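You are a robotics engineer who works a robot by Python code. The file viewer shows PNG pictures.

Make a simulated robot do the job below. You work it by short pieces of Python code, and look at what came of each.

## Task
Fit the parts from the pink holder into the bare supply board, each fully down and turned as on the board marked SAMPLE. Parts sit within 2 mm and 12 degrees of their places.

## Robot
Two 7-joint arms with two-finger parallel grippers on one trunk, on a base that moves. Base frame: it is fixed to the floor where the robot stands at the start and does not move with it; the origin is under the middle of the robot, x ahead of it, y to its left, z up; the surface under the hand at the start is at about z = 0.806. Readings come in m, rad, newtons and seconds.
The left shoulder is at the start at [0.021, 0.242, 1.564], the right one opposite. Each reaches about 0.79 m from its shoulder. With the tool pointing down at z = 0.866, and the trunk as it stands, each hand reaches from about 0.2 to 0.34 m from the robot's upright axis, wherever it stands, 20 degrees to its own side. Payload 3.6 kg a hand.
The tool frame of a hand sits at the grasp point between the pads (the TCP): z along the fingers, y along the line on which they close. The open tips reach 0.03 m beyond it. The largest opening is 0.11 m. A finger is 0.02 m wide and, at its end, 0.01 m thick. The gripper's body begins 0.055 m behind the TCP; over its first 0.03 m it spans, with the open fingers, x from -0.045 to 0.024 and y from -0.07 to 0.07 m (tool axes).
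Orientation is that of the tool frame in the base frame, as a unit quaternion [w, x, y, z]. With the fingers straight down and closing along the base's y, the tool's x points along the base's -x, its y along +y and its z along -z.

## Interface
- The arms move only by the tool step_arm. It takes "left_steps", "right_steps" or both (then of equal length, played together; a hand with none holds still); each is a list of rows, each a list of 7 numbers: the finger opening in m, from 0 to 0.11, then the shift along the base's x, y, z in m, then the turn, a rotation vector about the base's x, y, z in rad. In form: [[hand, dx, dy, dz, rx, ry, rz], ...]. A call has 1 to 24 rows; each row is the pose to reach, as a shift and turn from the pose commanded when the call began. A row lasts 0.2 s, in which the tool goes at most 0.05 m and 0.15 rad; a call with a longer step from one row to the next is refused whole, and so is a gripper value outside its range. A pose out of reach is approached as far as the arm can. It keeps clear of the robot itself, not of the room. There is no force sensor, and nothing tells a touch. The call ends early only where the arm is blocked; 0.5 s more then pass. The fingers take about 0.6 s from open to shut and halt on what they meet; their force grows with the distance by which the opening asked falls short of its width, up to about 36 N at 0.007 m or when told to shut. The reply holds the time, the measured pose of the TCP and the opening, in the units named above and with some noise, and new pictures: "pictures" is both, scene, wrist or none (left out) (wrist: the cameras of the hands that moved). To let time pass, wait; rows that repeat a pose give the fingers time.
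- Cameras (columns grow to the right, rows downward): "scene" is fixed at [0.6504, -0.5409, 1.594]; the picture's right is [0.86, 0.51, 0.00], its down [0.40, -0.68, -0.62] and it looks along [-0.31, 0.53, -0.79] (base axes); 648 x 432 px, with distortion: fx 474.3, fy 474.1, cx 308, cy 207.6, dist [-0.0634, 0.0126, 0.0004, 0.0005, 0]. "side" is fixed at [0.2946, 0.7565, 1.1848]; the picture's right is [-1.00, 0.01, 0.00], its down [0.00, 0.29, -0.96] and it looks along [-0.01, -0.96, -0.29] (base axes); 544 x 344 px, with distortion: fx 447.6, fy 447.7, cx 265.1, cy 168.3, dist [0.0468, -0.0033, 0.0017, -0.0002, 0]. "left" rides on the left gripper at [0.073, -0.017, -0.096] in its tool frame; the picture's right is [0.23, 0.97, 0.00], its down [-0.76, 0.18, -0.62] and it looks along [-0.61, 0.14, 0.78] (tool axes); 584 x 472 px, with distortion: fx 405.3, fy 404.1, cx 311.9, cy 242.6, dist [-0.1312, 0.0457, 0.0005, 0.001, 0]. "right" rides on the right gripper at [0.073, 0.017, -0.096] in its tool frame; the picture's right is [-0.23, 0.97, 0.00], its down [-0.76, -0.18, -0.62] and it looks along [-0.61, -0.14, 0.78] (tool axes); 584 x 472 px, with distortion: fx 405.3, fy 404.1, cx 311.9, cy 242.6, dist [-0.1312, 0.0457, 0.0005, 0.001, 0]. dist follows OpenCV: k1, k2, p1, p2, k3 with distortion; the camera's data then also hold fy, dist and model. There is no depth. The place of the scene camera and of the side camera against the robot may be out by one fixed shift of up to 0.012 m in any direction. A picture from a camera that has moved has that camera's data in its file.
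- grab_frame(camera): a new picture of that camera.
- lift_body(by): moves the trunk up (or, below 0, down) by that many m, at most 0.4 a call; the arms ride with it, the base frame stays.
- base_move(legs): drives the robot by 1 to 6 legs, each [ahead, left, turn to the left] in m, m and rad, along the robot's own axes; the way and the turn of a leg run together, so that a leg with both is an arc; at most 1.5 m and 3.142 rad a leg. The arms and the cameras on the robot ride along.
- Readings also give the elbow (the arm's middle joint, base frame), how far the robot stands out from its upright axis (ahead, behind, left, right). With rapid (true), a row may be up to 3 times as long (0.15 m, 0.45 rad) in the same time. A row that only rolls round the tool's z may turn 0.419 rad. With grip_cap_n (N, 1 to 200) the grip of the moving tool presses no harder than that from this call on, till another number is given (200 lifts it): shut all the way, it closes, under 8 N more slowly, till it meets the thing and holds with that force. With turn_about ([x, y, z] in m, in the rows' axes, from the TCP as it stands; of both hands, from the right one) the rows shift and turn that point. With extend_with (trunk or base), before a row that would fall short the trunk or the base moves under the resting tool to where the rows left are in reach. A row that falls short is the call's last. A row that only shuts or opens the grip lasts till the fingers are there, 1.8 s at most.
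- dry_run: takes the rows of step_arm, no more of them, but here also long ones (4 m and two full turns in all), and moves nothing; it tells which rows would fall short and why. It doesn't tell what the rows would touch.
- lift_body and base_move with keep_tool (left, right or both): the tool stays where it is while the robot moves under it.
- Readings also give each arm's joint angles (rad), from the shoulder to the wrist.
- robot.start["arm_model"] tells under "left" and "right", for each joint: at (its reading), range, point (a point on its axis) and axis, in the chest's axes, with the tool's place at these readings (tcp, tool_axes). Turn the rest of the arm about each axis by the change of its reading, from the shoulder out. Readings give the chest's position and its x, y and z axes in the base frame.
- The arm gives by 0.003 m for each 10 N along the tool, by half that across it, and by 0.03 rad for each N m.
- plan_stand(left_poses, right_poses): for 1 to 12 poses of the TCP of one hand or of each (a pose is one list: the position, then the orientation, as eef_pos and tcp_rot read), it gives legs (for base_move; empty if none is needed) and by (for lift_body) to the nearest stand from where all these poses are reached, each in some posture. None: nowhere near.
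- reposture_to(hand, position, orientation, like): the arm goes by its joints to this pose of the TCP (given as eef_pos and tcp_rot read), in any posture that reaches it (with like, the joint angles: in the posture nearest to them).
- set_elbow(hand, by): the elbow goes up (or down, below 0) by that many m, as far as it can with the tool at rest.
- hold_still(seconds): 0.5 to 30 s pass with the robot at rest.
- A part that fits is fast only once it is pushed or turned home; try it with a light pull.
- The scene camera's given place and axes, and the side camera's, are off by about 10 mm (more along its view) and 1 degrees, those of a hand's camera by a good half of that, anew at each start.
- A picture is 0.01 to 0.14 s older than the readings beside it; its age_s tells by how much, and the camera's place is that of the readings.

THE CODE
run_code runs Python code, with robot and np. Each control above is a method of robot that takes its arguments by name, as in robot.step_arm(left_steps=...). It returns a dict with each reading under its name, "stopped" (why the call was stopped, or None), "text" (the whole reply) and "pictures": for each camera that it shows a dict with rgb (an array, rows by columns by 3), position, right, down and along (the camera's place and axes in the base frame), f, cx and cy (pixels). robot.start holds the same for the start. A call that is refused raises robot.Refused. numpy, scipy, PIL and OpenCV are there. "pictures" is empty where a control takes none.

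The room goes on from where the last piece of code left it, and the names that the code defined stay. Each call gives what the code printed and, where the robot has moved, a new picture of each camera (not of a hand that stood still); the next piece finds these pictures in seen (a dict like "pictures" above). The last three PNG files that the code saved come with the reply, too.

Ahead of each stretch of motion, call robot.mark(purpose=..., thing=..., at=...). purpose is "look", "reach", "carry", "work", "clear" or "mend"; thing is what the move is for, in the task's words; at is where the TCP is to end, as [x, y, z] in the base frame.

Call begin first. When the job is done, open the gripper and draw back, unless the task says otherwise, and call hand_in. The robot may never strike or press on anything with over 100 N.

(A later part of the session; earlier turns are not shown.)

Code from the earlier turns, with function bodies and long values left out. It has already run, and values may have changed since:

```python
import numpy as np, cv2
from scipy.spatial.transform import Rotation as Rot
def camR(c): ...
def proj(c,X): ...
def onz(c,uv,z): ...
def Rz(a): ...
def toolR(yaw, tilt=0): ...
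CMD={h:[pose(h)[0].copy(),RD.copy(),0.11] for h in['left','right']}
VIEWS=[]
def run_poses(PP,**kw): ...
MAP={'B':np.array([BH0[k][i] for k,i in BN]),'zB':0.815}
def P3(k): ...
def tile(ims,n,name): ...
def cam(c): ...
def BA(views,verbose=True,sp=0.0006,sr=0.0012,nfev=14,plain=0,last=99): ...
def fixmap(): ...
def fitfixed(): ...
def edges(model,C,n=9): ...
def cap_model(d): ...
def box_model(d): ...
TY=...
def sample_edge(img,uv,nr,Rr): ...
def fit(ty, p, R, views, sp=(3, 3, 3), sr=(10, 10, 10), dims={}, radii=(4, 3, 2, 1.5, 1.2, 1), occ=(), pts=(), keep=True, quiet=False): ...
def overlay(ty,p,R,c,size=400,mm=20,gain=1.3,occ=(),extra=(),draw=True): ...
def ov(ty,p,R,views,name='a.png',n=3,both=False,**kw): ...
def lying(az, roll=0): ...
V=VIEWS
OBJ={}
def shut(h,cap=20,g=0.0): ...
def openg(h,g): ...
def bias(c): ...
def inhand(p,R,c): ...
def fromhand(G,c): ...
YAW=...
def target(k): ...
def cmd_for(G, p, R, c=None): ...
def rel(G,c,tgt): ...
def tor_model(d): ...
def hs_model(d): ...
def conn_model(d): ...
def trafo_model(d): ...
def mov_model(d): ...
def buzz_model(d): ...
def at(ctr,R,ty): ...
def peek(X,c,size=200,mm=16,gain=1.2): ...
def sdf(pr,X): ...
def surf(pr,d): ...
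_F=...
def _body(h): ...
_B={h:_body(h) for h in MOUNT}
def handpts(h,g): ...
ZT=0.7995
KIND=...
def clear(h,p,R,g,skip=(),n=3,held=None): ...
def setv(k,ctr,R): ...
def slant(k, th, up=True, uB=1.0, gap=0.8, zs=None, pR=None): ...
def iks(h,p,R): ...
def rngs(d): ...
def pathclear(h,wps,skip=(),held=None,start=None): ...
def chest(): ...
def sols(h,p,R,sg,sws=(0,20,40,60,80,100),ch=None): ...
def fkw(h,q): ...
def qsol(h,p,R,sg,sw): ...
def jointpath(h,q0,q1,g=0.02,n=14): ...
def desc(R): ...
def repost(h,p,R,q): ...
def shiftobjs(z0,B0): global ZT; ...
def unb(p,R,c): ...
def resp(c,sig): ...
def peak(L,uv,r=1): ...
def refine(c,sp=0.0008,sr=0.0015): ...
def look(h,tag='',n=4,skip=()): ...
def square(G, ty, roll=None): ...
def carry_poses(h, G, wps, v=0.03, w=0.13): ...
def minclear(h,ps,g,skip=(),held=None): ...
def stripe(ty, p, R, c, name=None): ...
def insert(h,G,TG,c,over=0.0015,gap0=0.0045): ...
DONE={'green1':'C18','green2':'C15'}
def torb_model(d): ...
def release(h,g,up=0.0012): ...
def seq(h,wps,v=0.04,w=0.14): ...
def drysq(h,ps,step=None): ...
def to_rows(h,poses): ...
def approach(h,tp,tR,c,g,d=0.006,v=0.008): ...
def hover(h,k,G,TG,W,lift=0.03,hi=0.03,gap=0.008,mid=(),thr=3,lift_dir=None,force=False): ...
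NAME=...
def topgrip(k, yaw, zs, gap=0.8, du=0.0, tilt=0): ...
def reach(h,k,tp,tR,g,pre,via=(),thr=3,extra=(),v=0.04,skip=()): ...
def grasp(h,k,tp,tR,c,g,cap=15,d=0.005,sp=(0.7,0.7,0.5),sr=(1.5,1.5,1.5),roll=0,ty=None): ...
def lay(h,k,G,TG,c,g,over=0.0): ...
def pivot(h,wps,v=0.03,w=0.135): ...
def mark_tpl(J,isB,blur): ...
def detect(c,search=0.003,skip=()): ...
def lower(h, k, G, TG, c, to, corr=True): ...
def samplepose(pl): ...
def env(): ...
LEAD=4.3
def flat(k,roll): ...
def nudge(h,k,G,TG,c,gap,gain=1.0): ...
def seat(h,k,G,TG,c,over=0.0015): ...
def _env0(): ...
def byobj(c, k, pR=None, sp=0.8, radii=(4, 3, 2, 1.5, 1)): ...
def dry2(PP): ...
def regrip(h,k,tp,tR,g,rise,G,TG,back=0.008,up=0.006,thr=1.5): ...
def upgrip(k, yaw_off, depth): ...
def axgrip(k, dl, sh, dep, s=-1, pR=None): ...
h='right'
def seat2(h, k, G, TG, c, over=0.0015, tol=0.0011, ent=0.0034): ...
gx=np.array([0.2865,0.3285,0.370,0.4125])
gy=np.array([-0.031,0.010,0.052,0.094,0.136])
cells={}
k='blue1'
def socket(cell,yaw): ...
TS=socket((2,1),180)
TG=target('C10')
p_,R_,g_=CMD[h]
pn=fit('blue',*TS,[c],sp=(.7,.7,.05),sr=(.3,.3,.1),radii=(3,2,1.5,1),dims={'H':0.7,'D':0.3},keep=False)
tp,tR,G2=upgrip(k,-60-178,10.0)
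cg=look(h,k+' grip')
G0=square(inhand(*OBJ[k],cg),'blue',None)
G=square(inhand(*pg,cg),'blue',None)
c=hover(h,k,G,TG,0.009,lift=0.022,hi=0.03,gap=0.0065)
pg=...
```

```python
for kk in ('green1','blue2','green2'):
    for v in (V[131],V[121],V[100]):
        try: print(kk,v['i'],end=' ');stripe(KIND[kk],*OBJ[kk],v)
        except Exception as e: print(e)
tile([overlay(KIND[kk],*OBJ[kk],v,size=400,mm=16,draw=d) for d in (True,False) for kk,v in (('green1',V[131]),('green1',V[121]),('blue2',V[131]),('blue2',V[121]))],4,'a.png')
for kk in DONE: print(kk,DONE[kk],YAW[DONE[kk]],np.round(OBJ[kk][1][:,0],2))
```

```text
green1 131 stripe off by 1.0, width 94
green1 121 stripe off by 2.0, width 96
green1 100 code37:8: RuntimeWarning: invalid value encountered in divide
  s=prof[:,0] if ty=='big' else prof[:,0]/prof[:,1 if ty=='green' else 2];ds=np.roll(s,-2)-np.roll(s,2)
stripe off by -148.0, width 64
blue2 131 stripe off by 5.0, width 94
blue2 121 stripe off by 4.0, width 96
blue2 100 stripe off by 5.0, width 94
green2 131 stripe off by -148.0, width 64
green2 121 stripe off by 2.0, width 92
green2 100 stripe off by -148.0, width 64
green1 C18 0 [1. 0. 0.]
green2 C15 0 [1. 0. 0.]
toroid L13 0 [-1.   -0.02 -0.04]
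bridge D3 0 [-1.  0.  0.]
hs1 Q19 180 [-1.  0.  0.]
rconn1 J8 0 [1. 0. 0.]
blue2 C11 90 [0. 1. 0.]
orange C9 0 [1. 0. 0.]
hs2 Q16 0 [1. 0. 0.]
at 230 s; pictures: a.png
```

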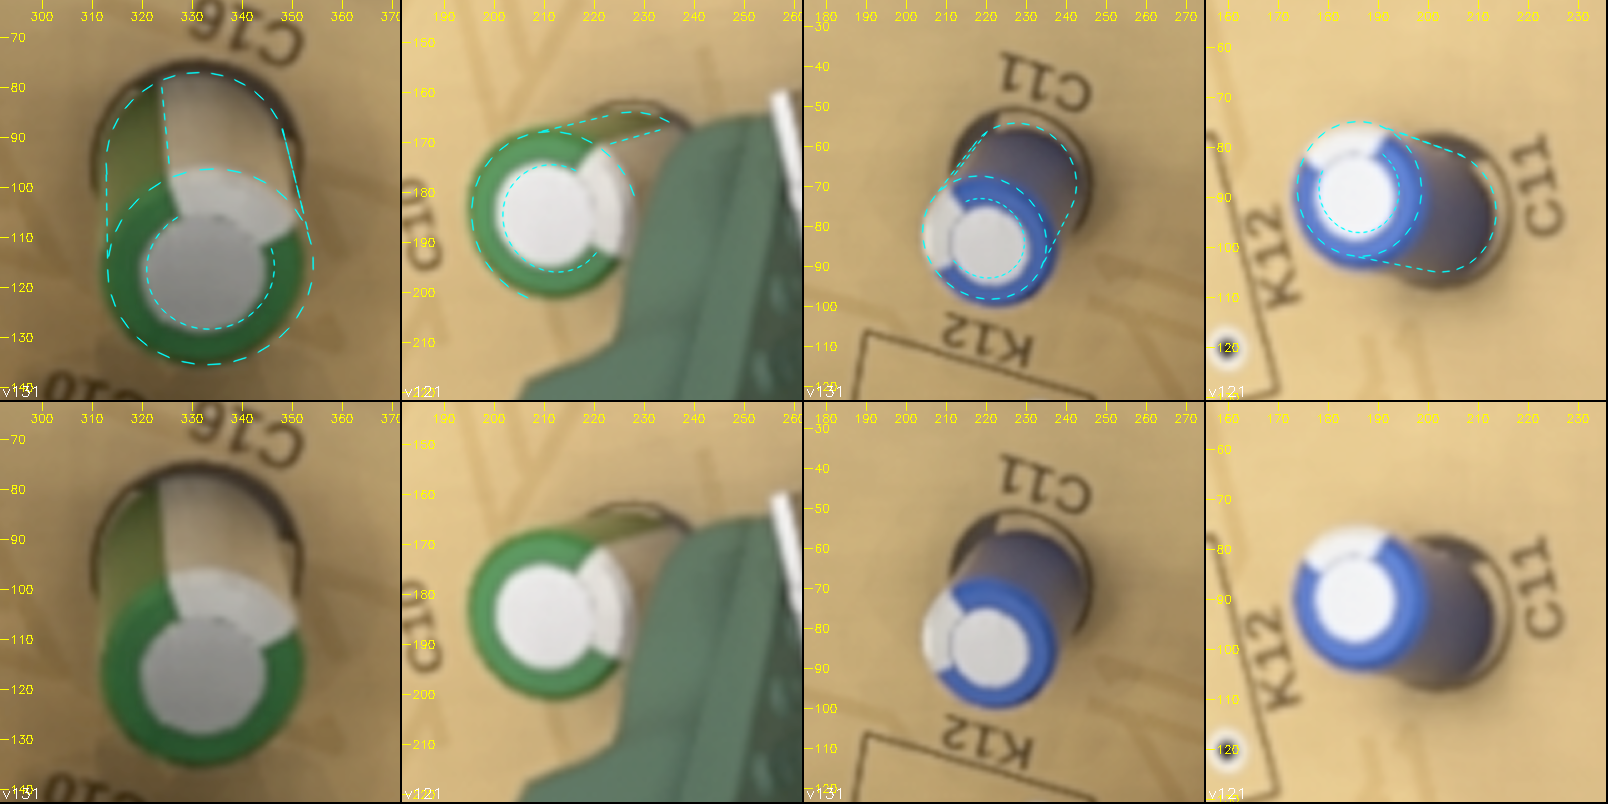

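```python
G=(np.array([0.0005,-0.0001,G[0][2]]),G[1])
c,ok=seat2(h,k,G,TG,c);print(ok)
ov('blue',*fromhand(G,c),[c],both=True,size=400,mm=16)
```

```text
part-target mm [1.23 0.06 5.43] deg [ 0.  -0.   0.1]
right t 230.7 pos [ 0.3859 -0.1518  0.851 ] err mm [-0.9  0.  -0.9] rot err deg [-0.11 -0.05  0.16] grip 0.009 q [0.443, 0.391, -0.881, 1.513, 1.115, -1.803, 0.777] chest [0.0143, 0.001, 1.3531]
v132 right 7 marks med 0.12 dp [ 0.88 -0.52  0.9 ] sd [0.08 0.07 0.12] true-cmd [ 0.03 -0.51  0.01] [-0.04 -0.04 -0.01]
  part-target mm [-1.06 -0.71  3.68] deg [-0. -0. -0.]
right t 231.4 pos [ 0.3876 -0.1512  0.8508] err mm [-0.5 -0.3 -0.7] rot err deg [-0.11 -0.05  0.16] grip 0.009 q [0.447, 0.387, -0.881, 1.506, 1.114, -1.798, 0.771] chest [0.0144, 0.0009, 1.3531]
v133 right 7 marks med 0.13 dp [ 0.55 -0.63  0.3 ] sd [0.08 0.07 0.12] true-cmd [ 0.09 -0.9  -0.38] [-0.04 -0.04 -0.01]
  part-target mm [ 0.31 -0.22  2.89] deg [-0. -0. -0.]
right t 232.3 pos [ 0.3883 -0.1516  0.8485] err mm [ 0.2 -0.7  1.4] rot err deg [-0.11 -0.05  0.16] grip 0.009 q [0.447, 0.382, -0.885, 1.491, 1.105, -1.784, 0.763] chest [0.0144, 0.0009, 1.3531]
v134 right 6 marks med 0.13 dp [ 0.16  0.3  -0.89] sd [0.08 0.07 0.11] true-cmd [ 0.4  -0.36  0.52] [-0.03 -0.04 -0.02]
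  part-target mm [ 0.62  0.33 -0.6 ] deg [-0. -0. -0.]
True
at 232 s; pictures: scene, right, side, a.png
```

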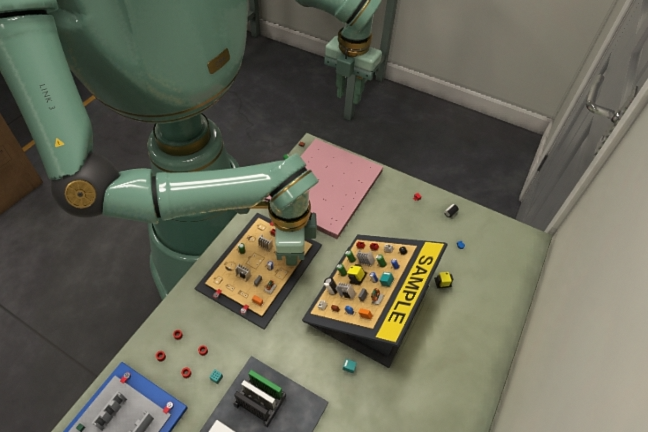

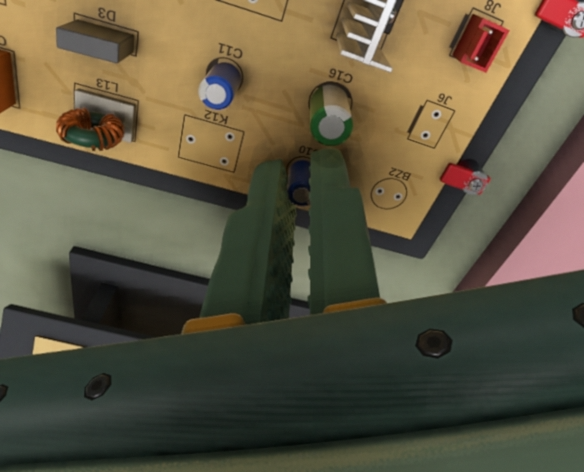

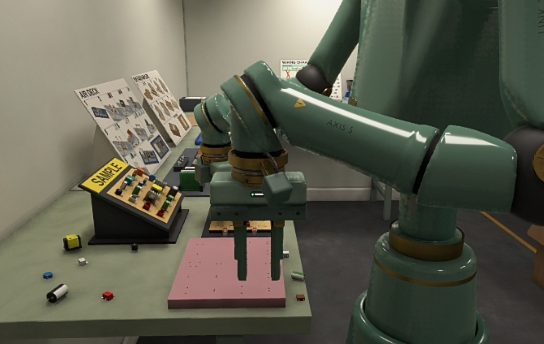

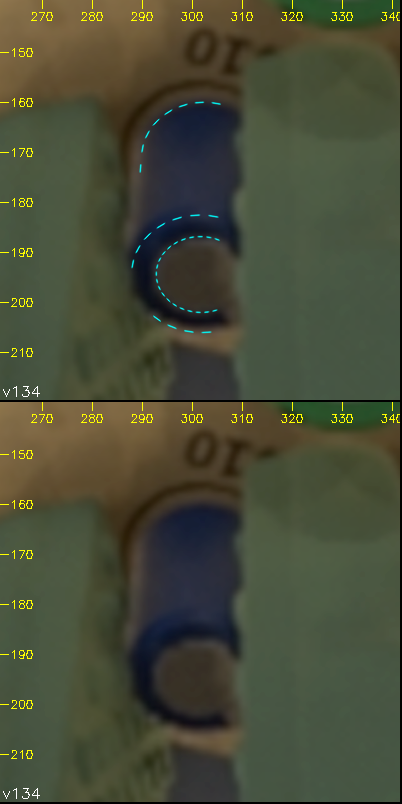

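```python
DONE['blue1']='C10';OBJ['blue1']=TG
def views_of(X,dmax=0.3,hands=('left','right')):
    L=[]
    for c_ in V:
        if c_['hand'] not in hands: continue
        cc=cam(c_);d=X-cc['position'];q=d@camR(cc)
        if q[2]<0.03 or abs(q[0]/q[2])>0.9 or abs(q[1]/q[2])>0.75: continue
        uv=proj(cc,X)[0];H,W=cc['rgb'].shape[:2]
        if 3<uv[0]<W-3 and 3<uv[1]<H*0.7 and np.linalg.norm(d)<dmax:L.append((c_['i'],round(float(np.linalg.norm(d)),2),len(c_.get('obs',{}))))
    return L
for kk in ('green3','brown','wconn2'): print(kk,views_of(OBJ[kk][0]))
```

```text
green3 [(126, 0.24, 17), (127, 0.23, 16), (128, 0.23, 16)]
brown [(72, 0.28, 0), (126, 0.29, 17), (127, 0.29, 16), (128, 0.28, 16)]
wconn2 [(76, 0.22, 11), (77, 0.22, 10), (129, 0.19, 16)]
at 232 s; pictures: none, as the robot has not moved
```

```python
cc=cam(V[126]);new=[(70,78),(72,87),(81,129),(86,149),(107,203),(93,211),(118,277),(125,303),(134,34),(142,54),(155,93),(158,100)]
Xn=np.array([onz(cc,np.array(u,float),MAP['zH']) for u in new]).reshape(-1,3);print(np.round(Xn,4))
cc=cam(V[129]);Xm=np.array([onz(cc,np.array(u,float),MAP['zH']) for u in [(78,96),(78,126),(81,197),(83,213)]]).reshape(-1,3);print(np.round(Xm,4))
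ims=[peek(OBJ[kk][0]+OBJ[kk][1][:,2]*0.006,V[i],380,22) for kk,I in (('green3',(126,128,1,0)),('brown',(126,128,1,0)),('wconn2',(76,77,129,1))) for i in I];tile(ims,4,'a.png')
```

```text
[[0.2867 0.1394 0.815 ]
 [0.2867 0.132  0.815 ]
 [0.2865 0.1005 0.815 ]
 [0.2867 0.0868 0.815 ]
 [0.2905 0.0517 0.815 ]
 [0.2829 0.0517 0.815 ]
 [0.2867 0.0159 0.815 ]
 [0.2866 0.004  0.815 ]
 [0.3285 0.1444 0.815 ]
 [0.3289 0.1265 0.815 ]
 [0.3284 0.0964 0.815 ]
 [0.3286 0.0912 0.815 ]]
[[ 0.2867  0.0158  0.815 ]
 [ 0.2864  0.0041  0.815 ]
 [ 0.2865 -0.028   0.815 ]
 [ 0.287  -0.0362  0.815 ]]
at 232 s; pictures: a.png
```

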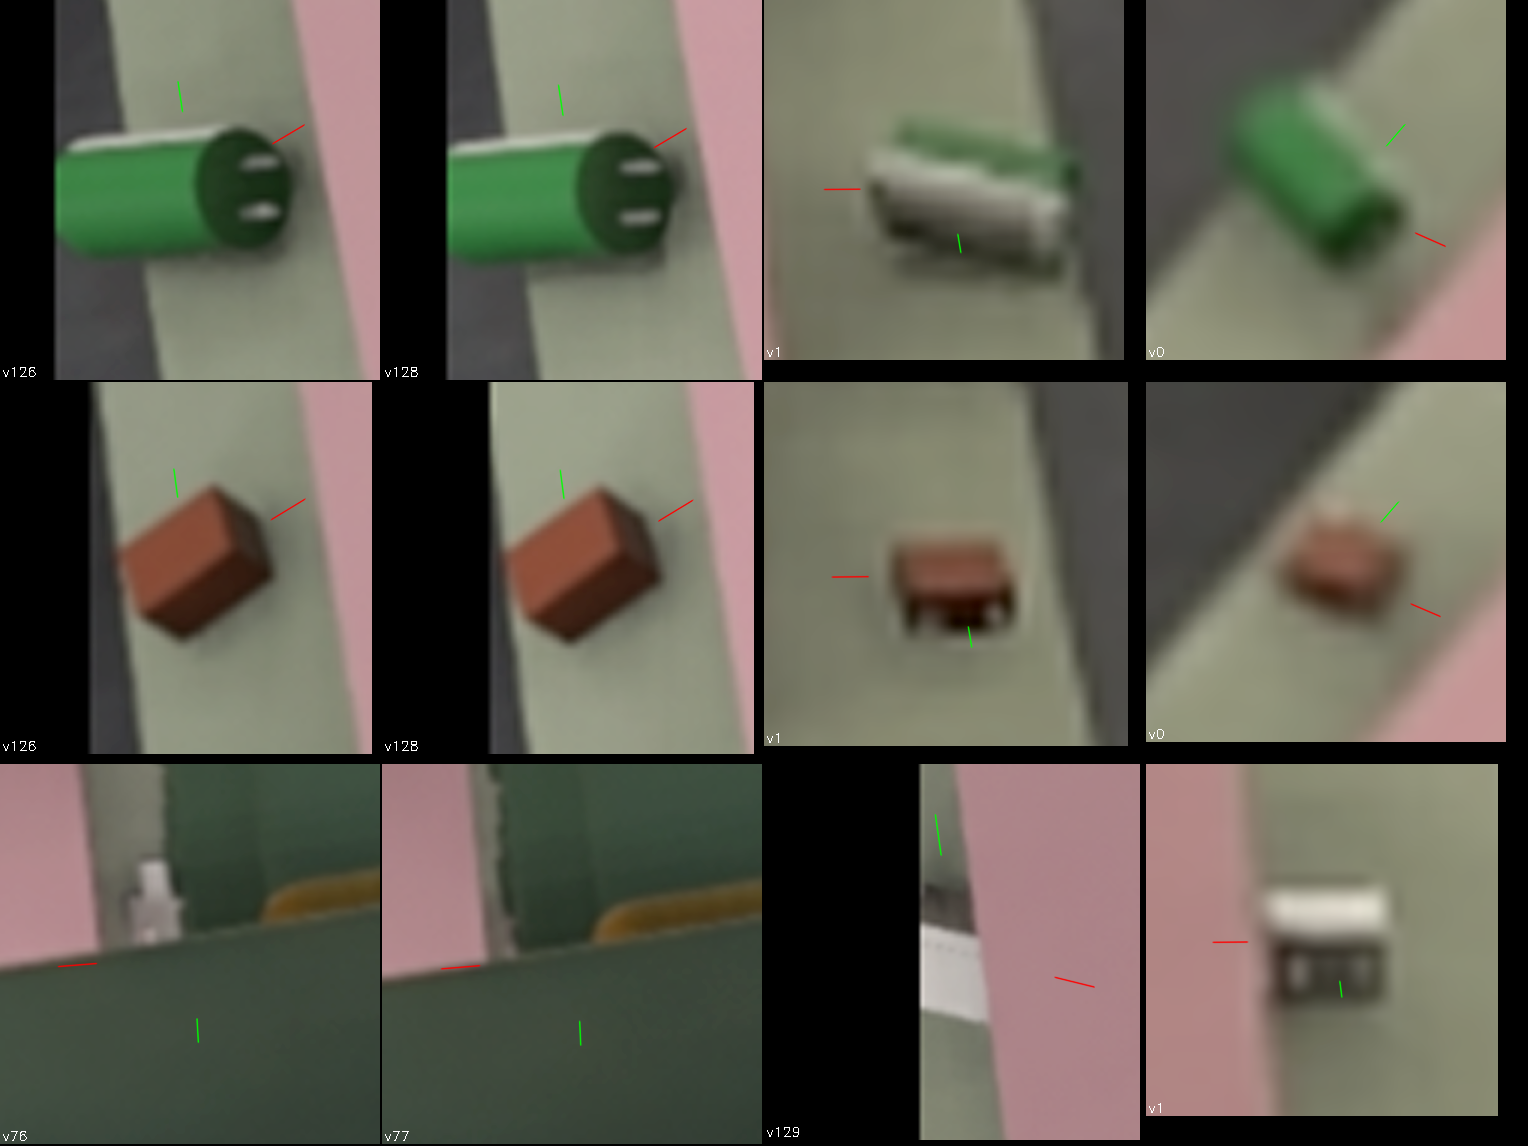

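```python
add=np.array([[0.2866,0.1362+0.0038],[0.2866,0.1362-0.0038],[0.2866,0.0941+0.007],[0.2866,0.0941-0.007],[0.2866+0.0038,0.0521],[0.2866-0.0038,0.0521],[0.2866,0.0101+0.006],[0.2866,0.0101-0.006],[0.3286,0.1362+0.009],[0.3286,0.1362-0.009],[0.3286,0.0942+0.0025],[0.3286,0.0942-0.0025],[0.2866,-0.032+0.004],[0.2866,-0.032-0.004]])
MAP['H']=np.r_[MAP['H'],add]
for i in (126,127,128,129,130): detect(V[i],skip=('blue1',));refine(V[i])
z0,B0=MAP['zB'],MAP['B'].mean(0).copy();BA(VIEWS,last=6);fixmap();shiftobjs(z0,B0);_=fitfixed()
print(np.round(MAP['H'][-14:]-add,4)*1e3)
```

```text
v126 right 29 marks med 0.13 dp [ 0.51 -1.11 -0.67] sd [0.06 0.04 0.08] true-cmd [ 1.28 -0.25 -1.68] [ 0.22  0.15 -0.04]
v127 right 28 marks med 0.16 dp [ 0.65 -0.61 -0.57] sd [0.06 0.04 0.08] true-cmd [ 0.39 -0.4  -0.04] [ 0.1   0.09 -0.  ]
v128 right 28 marks med 0.15 dp [ 1.12 -0.83 -0.64] sd [0.06 0.04 0.08] true-cmd [ 0.31 -0.49 -0.51] [ 0.06  0.08 -0.01]
v129 right 20 marks med 0.17 dp [ 0.53 -0.41  0.41] sd [0.05 0.04 0.06] true-cmd [ 0.06  1.4  -0.39] [-0.16  0.04  0.14]
v130 right 19 marks med 0.17 dp [ 0.49 -0.28  0.32] sd [0.05 0.04 0.06] true-cmd [ 0.36  0.59 -0.19] [-0.43  0.21 -0.24]
it 3 cost 1095.2 n 4569
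mount L [  0.43 -13.91  -9.84] [ 0.6  -0.32 -0.79] sd [0.43 0.4  0.39]
mount R [-4.59  2.4  -1.51] [-0.01  0.39  0.08] sd [0.08 0.06 0.15]
finger [-0.1541  0.8072 -0.9749] z [0.8136 0.8159] [0.1258 0.1309] B0 [ 0.2925 -0.1161] H2 [0.4124 0.0061] xy sd [0.0772 0.0735]
129 right blue1 pre2 20 rms 0.08 dp [ 0.32 -0.74  0.3 ] dr [-0.08 -0.02  0.04] cam-tcp [-1.5 -0.2 -1.3] cmd-tcp [ 0.5 -1.8  0.8]
130 right blue1 grip 19 rms 0.04 dp [ 0.26 -0.61  0.21] dr [-0.01 -0.02 -0.07] cam-tcp [-2.4 -0.5 -0.9] cmd-tcp [ 0.1 -0.9  0.5]
131 right blue1 hover 8 rms 0.12 dp [-0.22 -0.34 -0.02] dr [ 0.01  0.01 -0.05] cam-tcp [-1.1  0.1 -0.1] cmd-tcp [-1.3 -0.4  1.1]
132 right blue1 in 7 rms 0.09 dp [ 0.78 -0.66  0.82] dr [ 0.05  0.01 -0.14] cam-tcp [-0.7 -0.5 -0.3] cmd-tcp [ 0.9 -0.   0.9]
133 right blue1 in 7 rms 0.09 dp [ 0.45 -0.77  0.22] dr [ 0.05  0.01 -0.14] cam-tcp [-0.3 -0.8  0.4] cmd-tcp [0.5 0.3 0.7]
134 right blue1 in 6 rms 0.11 dp [ 0.08  0.17 -0.95] dr [ 0.05  0.01 -0.13] cam-tcp [-1.7  1.4 -1.5] cmd-tcp [-0.2  0.7 -1.4]
shift [-0.3002 -0.1721  0.9524]
33.32136140548495 104 [-0.0049 -0.0171 -0.0081  0.0104 -0.0168 -0.0011  0.0039 -0.0085 -0.0067 -0.0196 -0.0051  0.0008]
[[-0.4  0.2]
 [-0.4 -0.2]
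 [-0.4  0. ]
 [-0.4  0. ]
 [-0.1 -0. ]
 [-0.5 -0.1]
 [-0.3 -0.1]
 [-0.3 -0.1]
 [-0.4  0.1]
 [-0.4  0.1]
 [-0.3 -0. ]
 [-0.3 -0.1]
 [-0.3 -0.1]
 [-0.3 -0.1]]
at 232 s; pictures: none, as the robot has not moved
```

```python
def mkcells():
    global cells
    cells={}
    for X in P3('H'): cells.setdefault((int(np.abs(gx-X[0]).argmin()),int(np.abs(gy-X[1]).argmin())),[]).append(X)
mkcells();print(ZT)
tile([overlay(KIND[kk],*OBJ[kk],V[i],size=500,mm=18,draw=False) for kk,i in (('green3',126),('brown',126),('wconn2',129))]+[overlay(KIND[kk],*OBJ[kk],V[i],size=500,mm=18) for kk,i in (('green3',126),('brown',126),('wconn2',129))],3,'a.png')
for kk in ('green3','brown','wconn2'):
    print(kk,[(c_['i'],c_['hand']) for c_ in V if c_['hand'] in ('scene','side')][:10])
    break
```

```text
0.8009824382743989
green3 [(0, 'scene'), (1, 'side'), (17, 'scene'), (18, 'side'), (30, 'side'), (31, 'scene'), (41, 'side'), (42, 'scene')]
at 232 s; pictures: a.png
```

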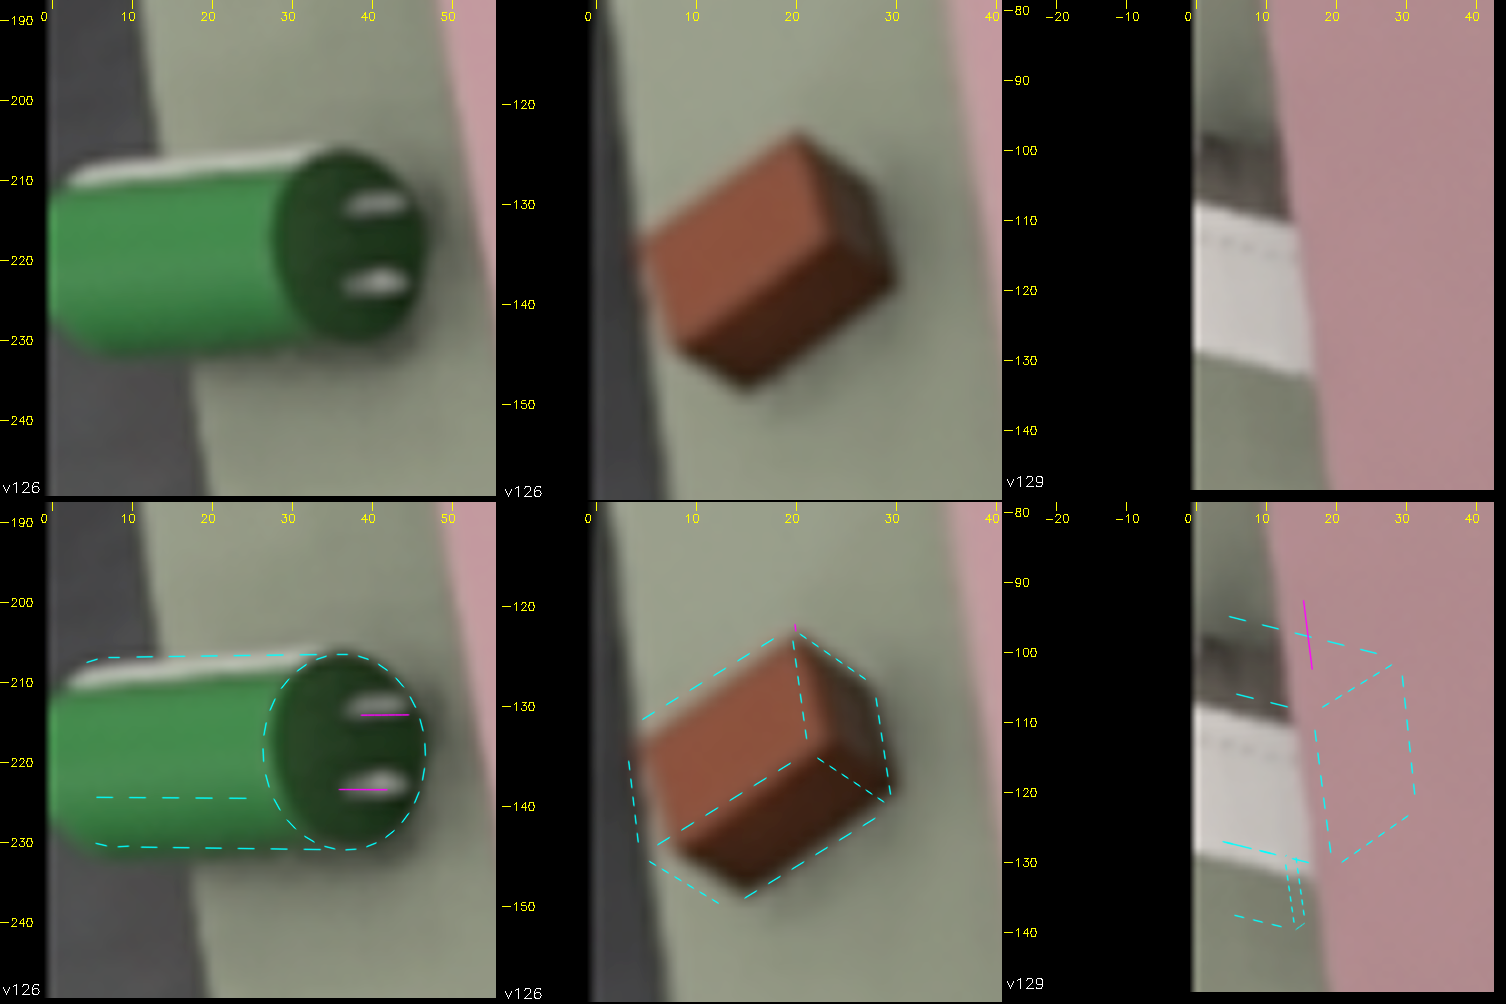

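```python
p,R=OBJ['green3'];R=R@Rz(np.radians(180));u=R[:,2]
for rl in (-15,15):
    print(rl,-(R@Rz(np.radians(rl)))[:,0])
R=R@Rz(np.radians(15 if -(R@Rz(np.radians(15)))[2,0]>0 else -15))
p=np.r_[p[:2],ZT+0.0061]
pg3=fit('green',p,R,[V[126],V[127],V[128],V[1],V[0]],sp=(2,2,.3),sr=(4,4,8),radii=(3,2,1.5,1))
p,R=OBJ['brown']
pbr=fit('brown',p,R,[V[126],V[127],V[128],V[1],V[0]],sp=(2,2,.4),sr=(.5,8,.5),dims={'X':1.5,'Y':1,'H':1.5},radii=(3,2,1.5,1))
flat('wconn2',-90);p,R=OBJ['wconn2'];print(R)
pw=fit('conn',p+[0,-0.002,0],R,[V[1],V[0],V[76]],sp=(2,3,.3),sr=(.5,8,.5),radii=(3,2,1.5,1))
tile([overlay('green',*pg3,V[i],size=400,mm=18) for i in (126,1,0,128)]+[overlay('brown',*pbr,V[i],size=400,mm=18) for i in (126,1,0,72)]+[overlay('conn',*pw,V[i],size=400,mm=18) for i in (129,1,0,76)],4,'a.png')
```

```text
-15 [0.483  0.8365 0.2588]
15 [ 0.483   0.8365 -0.2588]
green p [0.2458 0.0728 0.8069] up [-0.893  0.449  0.019] x [-0.433 -0.849 -0.304] yaw -117.0 n 416 medres 0.18 {}
   moved [ 0.6  -0.99 -0.04 -1.96  2.89 -2.65] sd [0.22 0.23 0.23 0.75 0.41 1.78]
brown p [0.2377 0.1426 0.8035] up [ 0.131 -0.991 -0.002] x [-0.991 -0.131 -0.001] yaw -172.5 n 402 medres 0.11 {'X': 11.34, 'Y': 5.31, 'H': 9.65}
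   moved [ 0.74 -0.21 -0.26 -0.11 -7.53  0.06] sd [0.24 0.4  0.27 0.49 1.28 0.46 0.15 0.15 0.24]
[[ 1. -0.  0.]
 [ 0. -0. -1.]
 [ 0.  1.  0.]]
conn p [ 0.2536 -0.0004  0.8053] up [ 0.015 -1.     0.   ] x [1.    0.015 0.001] yaw 0.9 n 281 medres 0.06 {}
   moved [ 0.88  0.17 -0.03 -0.01  0.86  0.03] sd [0.18 0.5  0.28 0.5  2.   0.5 ]
at 232 s; pictures: a.png
```

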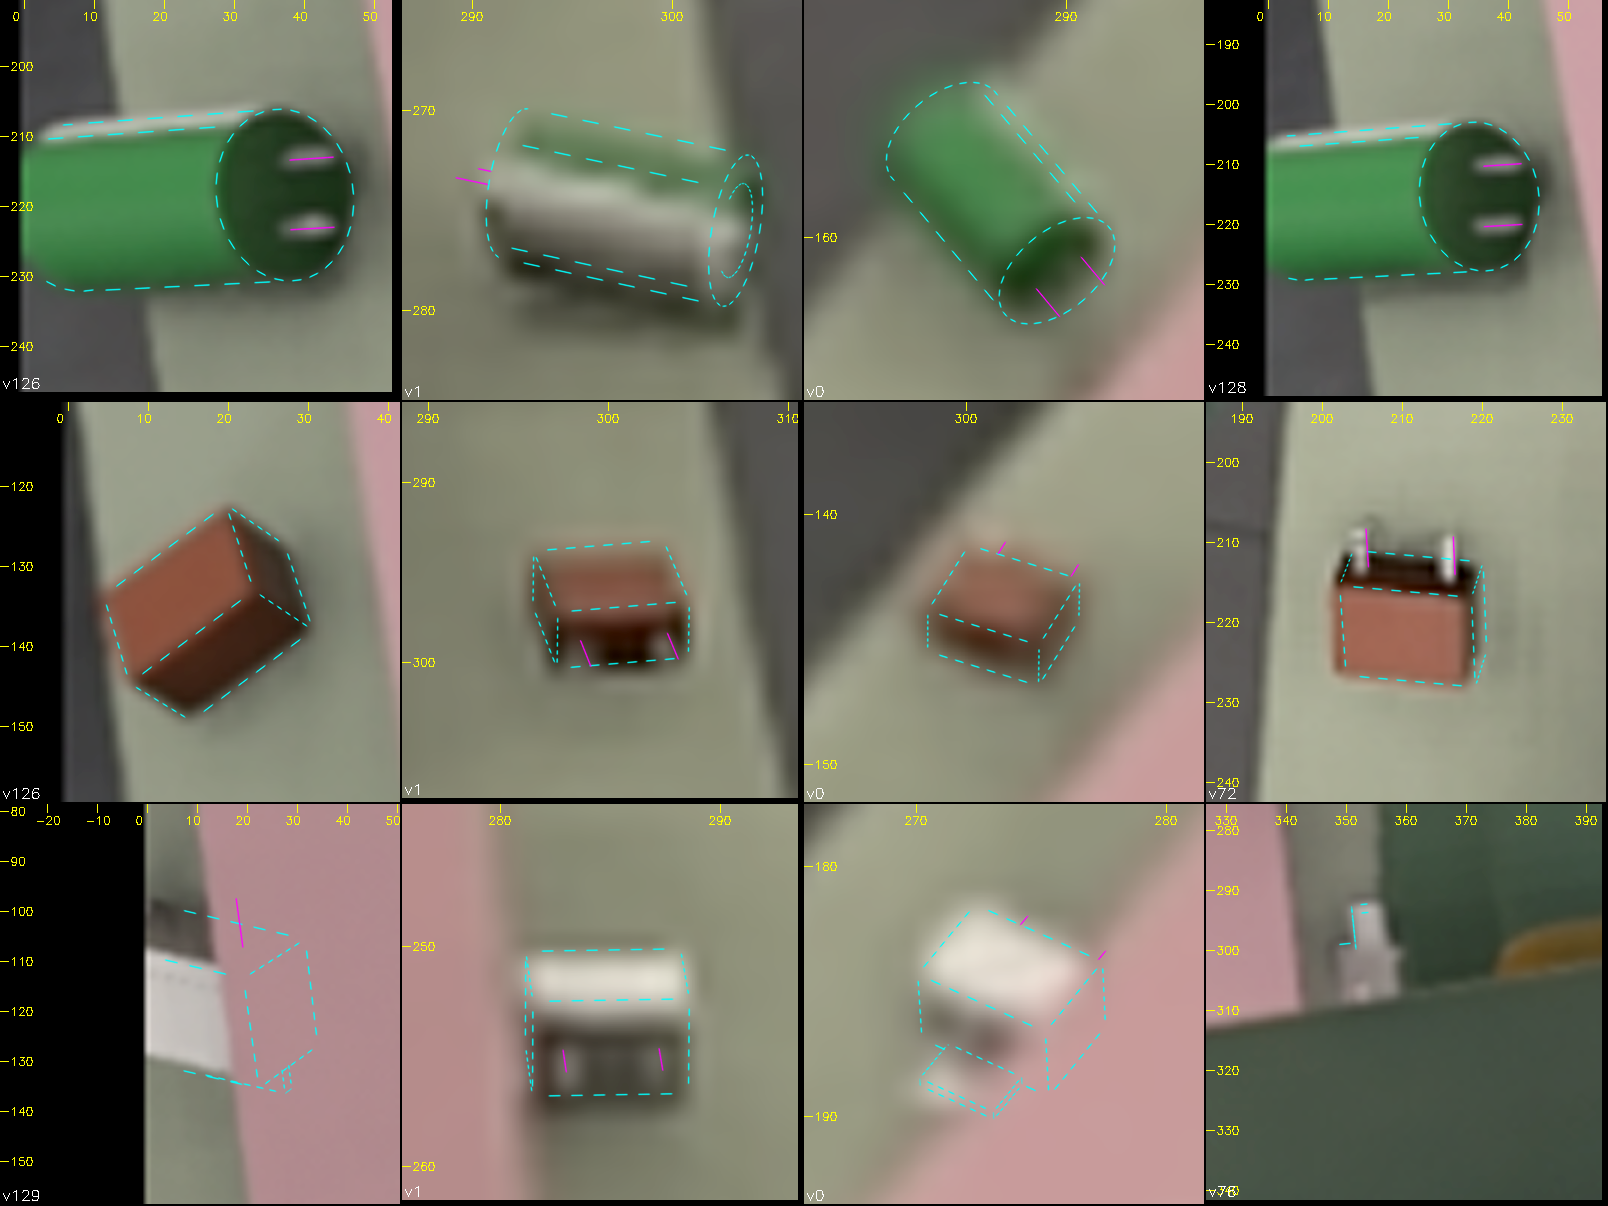

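```python
def level(pR,ty,half):
    p,R=pR;u=R[:,2].copy();u[2]=0;u/=np.linalg.norm(u);R2=Rot.align_vectors([u],[R[:,2]])[0].as_matrix()@R
    ctr=p+R[:,2]*TY[ty]['d']['H']/2e3;ctr[2]=half;return at(ctr,R2,ty)
OBJ['green3']=level(pg3,'green',ZT+0.0061);OBJ['brown']=level(pbr,'brown',ZT+0.00265);OBJ['wconn2']=level(pw,'conn',ZT+0.0043)
k='brown';TG=target('F1')
for up in (True,False):
  for th in (52,56,60):
    tp,tR,G_=slant(k,th,up=up,uB=-2,gap=0.8,zs=ZT)
    print(up,th,clear('right',tp,tR,0.017,(k,),3),desc(tR),rngs(iks('right',tp,tR)))
    for yw in (0,180):
        T_=(TG[0],Rz(np.radians(yw)));ip,iR=cmd_for(G_,*T_);print('      ',yw,clear('right',ip+[0,0,0.0028],iR,0.015,(k,),2),desc(iR),rngs(iks('right',ip,iR)))
k='green3';TG=target('C14')
for up in (True,False):
  for th in (45,55,65):
    tp,tR,G_=slant(k,th,up=up,uB=4,gap=1.2,zs=ZT);ip,iR=cmd_for(G_,*TG)
    print(up,th,clear('left',tp,tR,0.019,(k,),2),desc(tR),rngs(iks('left',tp,tR)),'|',clear('left',ip,iR,0.016,(k,),2),desc(iR),rngs(iks('left',ip,iR)))
```

```text
True 52 [(0.8, 'f:table'), (3.1, 'f:holder'), (10.6, 'b:holder')] lean az -82 tilt 52 cam az 98 {1: (-10, 110), -1: (-30, 110)}
       0 [(-0.6, 'f:clamps'), (0.8, 'f:board')] lean az -90 tilt 38 cam az -90 {1: (-40, 120), -1: (-40, 120)}
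       180 [(-0.4, 'f:hs1'), (0.8, 'f:board')] lean az 90 tilt 38 cam az 90 {1: (-20, 120), -1: (-20, 120)}
True 56 [(0.8, 'f:table'), (1.5, 'f:holder'), (4.4, 'b:holder')] lean az -82 tilt 56 cam az 98 {1: (-20, 110), -1: (-30, 110)}
       0 [(-0.8, 'f:clamps'), (0.8, 'f:board')] lean az -90 tilt 34 cam az -90 {1: (-40, 120), -1: (-40, 120)}
       180 [(-0.4, 'f:hs1'), (0.8, 'f:board')] lean az 90 tilt 34 cam az 90 {1: (-20, 120), -1: (-20, 120)}
True 60 [(-2.0, 'b:holder'), (-0.2, 'f:holder'), (0.8, 'f:table')] lean az -82 tilt 60 cam az 98 {1: (-30, 110), -1: (-30, 110)}
       0 [(-0.8, 'f:clamps'), (0.8, 'f:board')] lean az -90 tilt 30 cam az -90 {1: (-30, 120), -1: (-30, 120)}
       180 [(-0.4, 'f:hs1'), (0.8, 'f:board')] lean az 90 tilt 30 cam az 90 {1: (-20, 120), -1: (-20, 120)}
False 52 [(0.8, 'f:table'), (3.1, 'f:holder'), (6.4, 'b:wconn2')] lean az -82 tilt 52 cam az -82 {1: (-10, 110), -1: (-30, 110)}
       0 [(-0.6, 'f:clamps'), (0.8, 'f:board')] lean az -90 tilt 38 cam az 90 {1: (-40, 120), -1: (-40, 120)}
       180 [(-0.4, 'f:hs1'), (0.8, 'f:board')] lean az 90 tilt 38 cam az -90 {1: (-20, 120), -1: (-20, 120)}
False 56 [(-2.9, 'b:wconn2'), (0.8, 'f:table'), (1.5, 'f:holder')] lean az -82 tilt 56 cam az -82 {1: (-20, 110), -1: (-30, 80)}
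       0 [(-0.8, 'f:clamps'), (0.8, 'f:board')] lean az -90 tilt 34 cam az 90 {1: (-40, 120), -1: (-40, 120)}
       180 [(-0.4, 'f:hs1'), (0.8, 'f:board')] lean az 90 tilt 34 cam az -90 {1: (-20, 120), -1: (-20, 120)}
False 60 [(-7.4, 'b:table'), (-1.4, 'b:wconn2'), (-0.2, 'f:holder')] lean az -82 tilt 60 cam az -82 {1: (-30, 110), -1: (-30, 90)}
       0 [(-0.8, 'f:clamps'), (0.8, 'f:board')] lean az -90 tilt 30 cam az 90 {1: (-10, 120), -1: (-30, 120)}
       180 [(-0.4, 'f:hs1'), (0.8, 'f:board')] lean az 90 tilt 30 cam az -90 {1: (-20, 120), -1: (-20, 120)}
True 45 [(1.2, 'f:table'), (12.0, 'f:holder')] lean az 153 tilt 45 cam az -27 {1: (-20, 90), -1: (-40, 90)} | [(2.4, 'f:hs2'), (4.0, 'f:board')] lean az 108 tilt 45 cam az 108 {1: (110, 110), -1: (-30, 110)}
True 55 [(1.2, 'f:table'), (12.3, 'f:holder')] lean az 153 tilt 55 cam az -27 {1: (-40, 80), -1: (-40, 80)} | [(2.4, 'f:hs2'), (4.0, 'f:board')] lean az 108 tilt 35 cam az 108 {1: None, -1: (-20, 110)}
True 65 [(1.2, 'f:table'), (12.8, 'f:holder')] lean az 153 tilt 65 cam az -27 {1: (-30, 70), -1: (-30, 70)} | [(2.4, 'f:hs2'), (4.0, 'f:board')] lean az 108 tilt 25 cam az 108 {1: (80, 120), -1: (-10, 120)}
False 45 [(1.2, 'f:table'), (12.0, 'f:holder')] lean az 153 tilt 45 cam az 153 {1: (-10, 90), -1: (-40, 90)} | [(2.4, 'f:hs2'), (4.0, 'f:board')] lean az 108 tilt 45 cam az -72 {1: (110, 110), -1: (-30, 110)}
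False 55 [(1.2, 'f:table'), (12.3, 'f:holder')] lean az 153 tilt 55 cam az 153 {1: (-40, 80), -1: (-40, 80)} | [(2.4, 'f:hs2'), (4.0, 'f:board')] lean az 108 tilt 35 cam az -72 {1: None, -1: (-20, 110)}
False 65 [(1.2, 'f:table'), (12.8, 'f:holder')] lean az 153 tilt 65 cam az 153 {1: (-40, 70), -1: (-30, 70)} | [(2.4, 'f:hs2'), (4.0, 'f:board')] lean az 108 tilt 25 cam az -72 {1: (70, 120), -1: (30, 120)}
at 232 s; pictures: none, as the robot has not moved
```

```python
E=env();prs,po,Ro=E['clamps'];print(po,Ro)
for pr in prs: print(pr[0],[np.round(np.array(x,float),4).tolist() for x in pr[1:]])
Xc=np.array([0.305,-0.278,0.815])
print(views_of(Xc,0.2))
print(_F.min(0),_F.max(0), np.unique(np.round(_F[:,2],4))); print(_B['right'].min(0),_B['right'].max(0))
```

```text
[0. 0. 0.] [[1. 0. 0.]
 [0. 1. 0.]
 [0. 0. 1.]]
box [[0.3108, -0.094, 0.8149], [0.004, 0.009, 0.0013]]
box [[0.3108, -0.2815, 0.8149], [0.004, 0.0085, 0.0013]]
box [[0.371, -0.094, 0.8149], [0.004, 0.009, 0.0013]]
box [[0.371, -0.2815, 0.8149], [0.004, 0.0085, 0.0013]]
cyl [[0.3108, -0.09, 0.8095], 2.0, 0.0048, 0.0086]
cyl [[0.3108, -0.285, 0.8095], 2.0, 0.0048, 0.0086]
cyl [[0.371, -0.09, 0.8095], 2.0, 0.0048, 0.0086]
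cyl [[0.371, -0.285, 0.8095], 2.0, 0.0048, 0.0086]
[(21, 0.2, 22), (36, 0.08, 10), (37, 0.08, 12), (38, 0.16, 19), (39, 0.16, 21), (40, 0.16, 20), (43, 0.16, 20), (44, 0.16, 20), (47, 0.14, 12), (48, 0.13, 12), (49, 0.16, 17), (50, 0.15, 11), (51, 0.16, 16), (52, 0.16, 16), (53, 0.16, 16), (54, 0.16, 16), (55, 0.16, 17), (56, 0.16, 14), (57, 0.16, 16), (58, 0.16, 16), (59, 0.16, 15), (60, 0.16, 16), (61, 0.15, 16), (62, 0.15, 17)]
[-0.013  0.    -0.055] [0.013 0.016 0.03 ] [-0.055  -0.0507 -0.0463 -0.042  -0.0391 -0.0361 -0.0332 -0.0303 -0.0273 -0.0244 -0.0215 -0.0185 -0.0156 -0.0127 -0.0097 -0.0068 -0.0039 -0.0009  0.002
  0.0035  0.0049  0.0064  0.0079  0.0094  0.0108  0.0123  0.0138  0.0153  0.0167  0.0182  0.0197  0.0212  0.0226  0.0241  0.0256  0.0271  0.0285  0.03  ]
[-0.0498 -0.07   -0.23  ] [ 0.0987  0.07   -0.055 ]
at 232 s; pictures: none, as the robot has not moved
```

```python
h='right';k='brown';TG=target('F1')
tp,tR,G_=slant(k,52,up=True,uB=-3.3,gap=0.9,zs=ZT)
def standT(k,G,xy,az,zs):
    # pose of the part standing on its leads at xy, the hand leaning toward azimuth az
    d=G[1].T@np.array([0,0,-1.]);return np.r_[xy,zs+LEAD*1e-3],Rz(np.radians(az)-np.arctan2(d[1],d[0]))
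TS=standT(k,G_,(0.3495,-0.011),-150,MAP['zH']);ip,iR=cmd_for(G_,*TS);print(LEAD,desc(iR),clear(h,ip,iR,0.016,(k,),3))
sols(h,tp,tR,-1,(0,40,80));sols(h,ip,iR,-1,(0,40,80))
p_,R_,_=CMD[h];pre=tp-0.010*tR[:,2]+[0,0,0.008]
sv=CMD[h];CMD[h]=[p_,R_,0.014]
ps=seq(h,[(p_+[0,0,0.02],R_,0.014),(p_+[-0.01,0.03,0.045],toolR(15,-5),0.015),(pre+[0.008,-0.02,0.03],tR,0.017),(pre,tR,0.017)]);print(len(ps),minclear(h,ps[1:],None));drysq(h,ps);CMD[h]=sv
print(CMD['left'][0])
```

```text
4.3 lean az -150 tilt 38 cam az -150 [(1.0, 'f:holder'), (16.0, 'f:table'), (48.7, 'f:clamps')]
   sw 0 [ 0.04 -0.03 -0.71  1.31  1.21 -1.13  2.06] m 0.37 elbow [ 0.06 -0.21  1.04]
   sw 40 [ 0.38  0.19 -1.31  1.31  1.4  -0.68  2.22] m 0.59 elbow [ 0.15 -0.27  1.06]
   sw 80 [ 0.79  0.16 -1.95  1.31  1.63 -0.17  2.29] m 0.56 elbow [ 0.24 -0.26  1.12]
   sw 0 [-0.14  0.11 -0.65  1.72  0.14 -1.    0.44] m 0.51 elbow [ 0.   -0.26  1.04]
   sw 40 [ 0.28  0.41 -1.24  1.72  0.16 -1.09  1.17] m 0.79 elbow [ 0.11 -0.34  1.07]
   sw 80 [ 0.83  0.39 -1.95  1.72  0.24 -1.17  1.85] m 0.62 elbow [ 0.24 -0.34  1.14]
19 [(4.7, 'f:holder', '18/18'), (12.5, 'f:brown', '18/18'), (15.1, 'f:table', '18/18'), (15.6, 'f:blue1', '1/18')]
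dry: every row is in reach
[0.3   0.24  0.925]
at 232 s; pictures: scene, side
```

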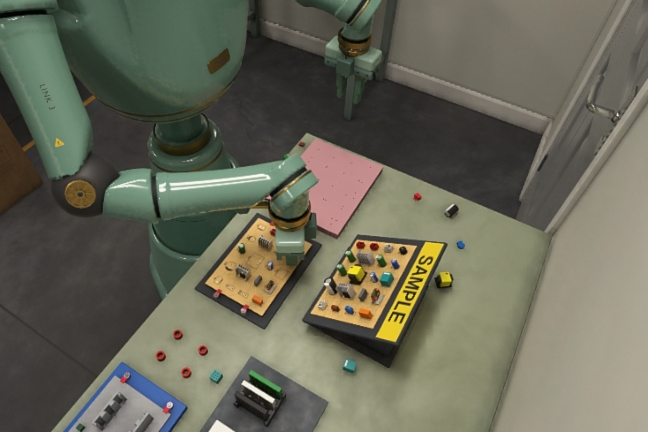

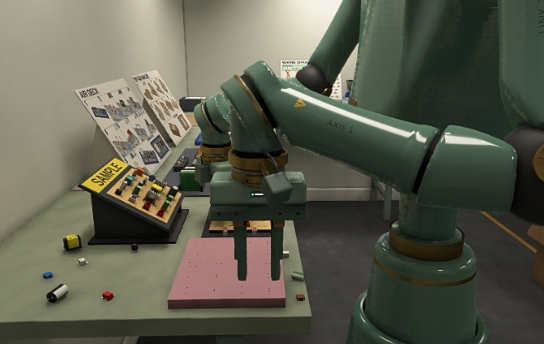

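```python
robot.mark(purpose='clear',thing=NAME['blue1'],at=[float(x) for x in CMD[h][0]+[0,0,0.02]])
release(h,0.014,up=0.001);p_,R_,_=CMD[h]
c=reach(h,k,tp,tR,0.017,pre,via=[(p_+[0,0,0.02],R_,0.014),(p_+[-0.01,0.03,0.045],toolR(15,-5),0.015),(pre+[0.008,-0.02,0.03],tR,0.017)],thr=2)
if c is not None:
    pn=fit('brown',*OBJ[k],[c,V[126],V[128],V[1]],sp=(1,1,.2),sr=(.3,4,.3),dims={'X':.5,'Y':.3,'H':.5},radii=(3,2,1.5,1))
    ov('brown',*pn,[c],both=True,size=500,mm=14)
```

```text
right t 232.8 pos [ 0.3885 -0.1521  0.8482] err mm [ 0.4 -1.2  0.1] rot err deg [-0.11 -0.05  0.16] grip 0.0137 q [0.447, 0.38, -0.885, 1.494, 1.107, -1.789, 0.766] chest [0.0144, 0.001, 1.3531]
19 lean az -82 tilt 52 cam az 98 [(4.7, 'f:holder', '18/18'), (12.5, 'f:brown', '18/18'), (15.1, 'f:table', '18/18'), (16.6, 'f:blue1', '1/18')]
dry: every row is in reach
right t 237.2 pos [0.2399 0.1087 0.8434] err mm [-2.3  0.2  1. ] rot err deg [-0.03  0.    0.24] grip 0.017 q [-0.003, -0.037, -0.66, 1.396, 1.185, -1.222, 2.1] chest [0.014, 0.0002, 1.353]
v135 right 5 marks med 0.12 dp [ 1.04  0.67 -1.65] sd [0.07 0.1  0.23] true-cmd [-1.27  0.84 -0.64] [-0.04  0.04  0.22]
brown p [0.2373 0.1431 0.8033] up [ 0.13  -0.991 -0.001] x [-0.991 -0.13  -0.001] yaw -172.5 n 278 medres 0.18 {'X': 11.63, 'Y': 5.34, 'H': 9.55}
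   moved [-0.43  0.51 -0.38 -0.05  0.05  0.02] sd [0.1  0.16 0.12 0.29 1.17 0.29 0.14 0.16 0.17]
at 237 s; pictures: scene, right, side, a.png
```

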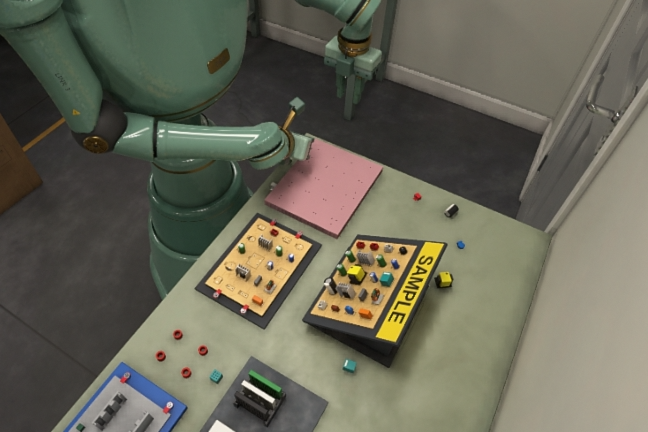

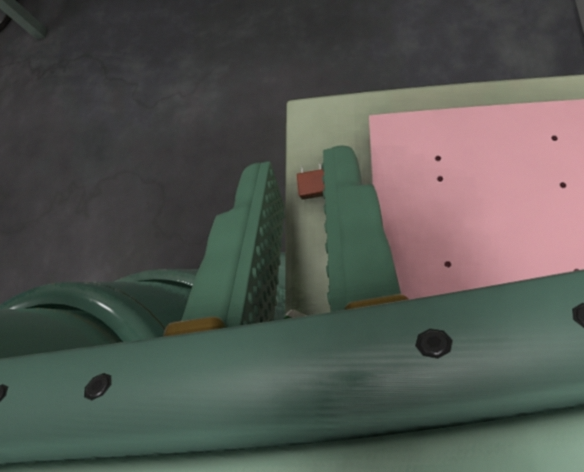

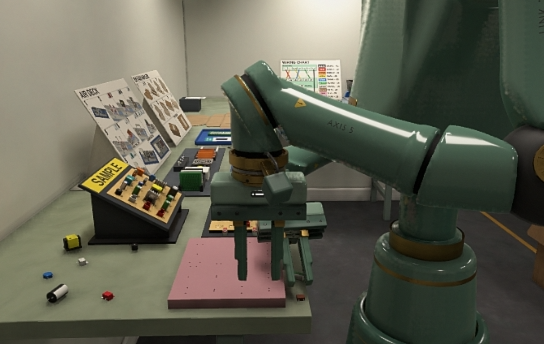

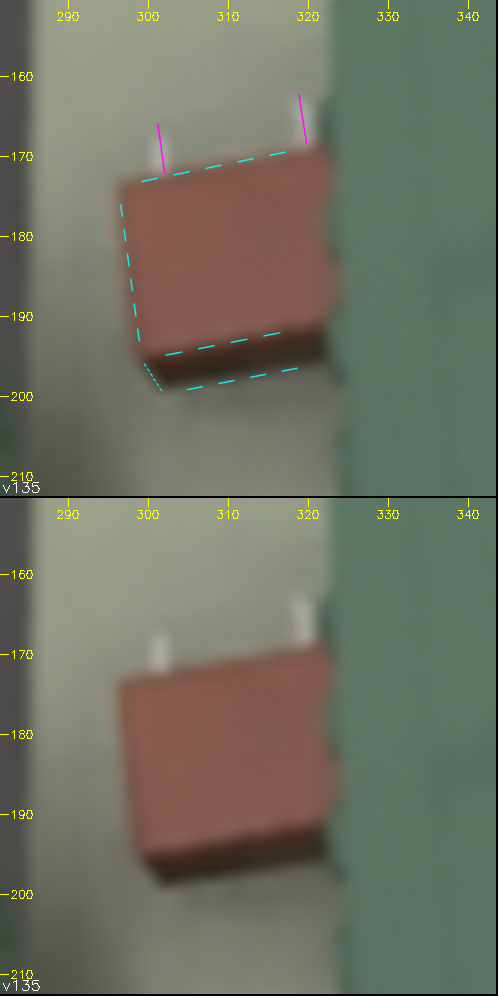

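```python
OBJ[k]=pn;tp,tR,G_=slant(k,52,up=True,uB=-3.1,gap=0.9,zs=ZT-0.0002)
cg,G,G0=grasp(h,k,tp,tR,c,0.016,cap=15,sp=(.5,.5,.3))
ov('brown',*fromhand(G,cg),[cg],both=True,size=500,mm=14)
```

```text
right t 238.2 pos [0.2415 0.1165 0.8269] err mm [-0.5  0.7 -1.8] rot err deg [-0.06  0.18  0.02] grip 0.016 q [0.028, -0.045, -0.688, 1.312, 1.196, -1.15, 2.053] chest [0.0145, 0.0007, 1.3529]
right t 239.3 pos [0.2412 0.116  0.827 ] err mm [-0.8  0.2 -1.7] rot err deg [-0.17  0.21  0.13] grip 0.0111 q [0.026, -0.045, -0.688, 1.314, 1.196, -1.15, 2.053] chest [0.0145, 0.0003, 1.3529]
v136 right 4 marks med 0.10 dp [ 0.98 -0.19  1.11] sd [0.05 0.09 0.21] true-cmd [ 0.15  0.01 -0.55] [-0.15  0.19  0.11]
brown p [0.2381 0.1439 0.8034] up [ 0.138 -0.99   0.002] x [-0.99  -0.138 -0.001] yaw -172.1 n 21 medres 0.21 {}
   moved [-0.38  0.57  0.13  0.16 -0.58  0.24] sd [0.29 0.16 0.29 1.26 1.3  1.47]
tool off [-0.54  1.3  -0.85] G [-2.02  0.   37.56] G0 [-2.49  0.   37.15]
at 239 s; pictures: scene, right, side, a.png
```

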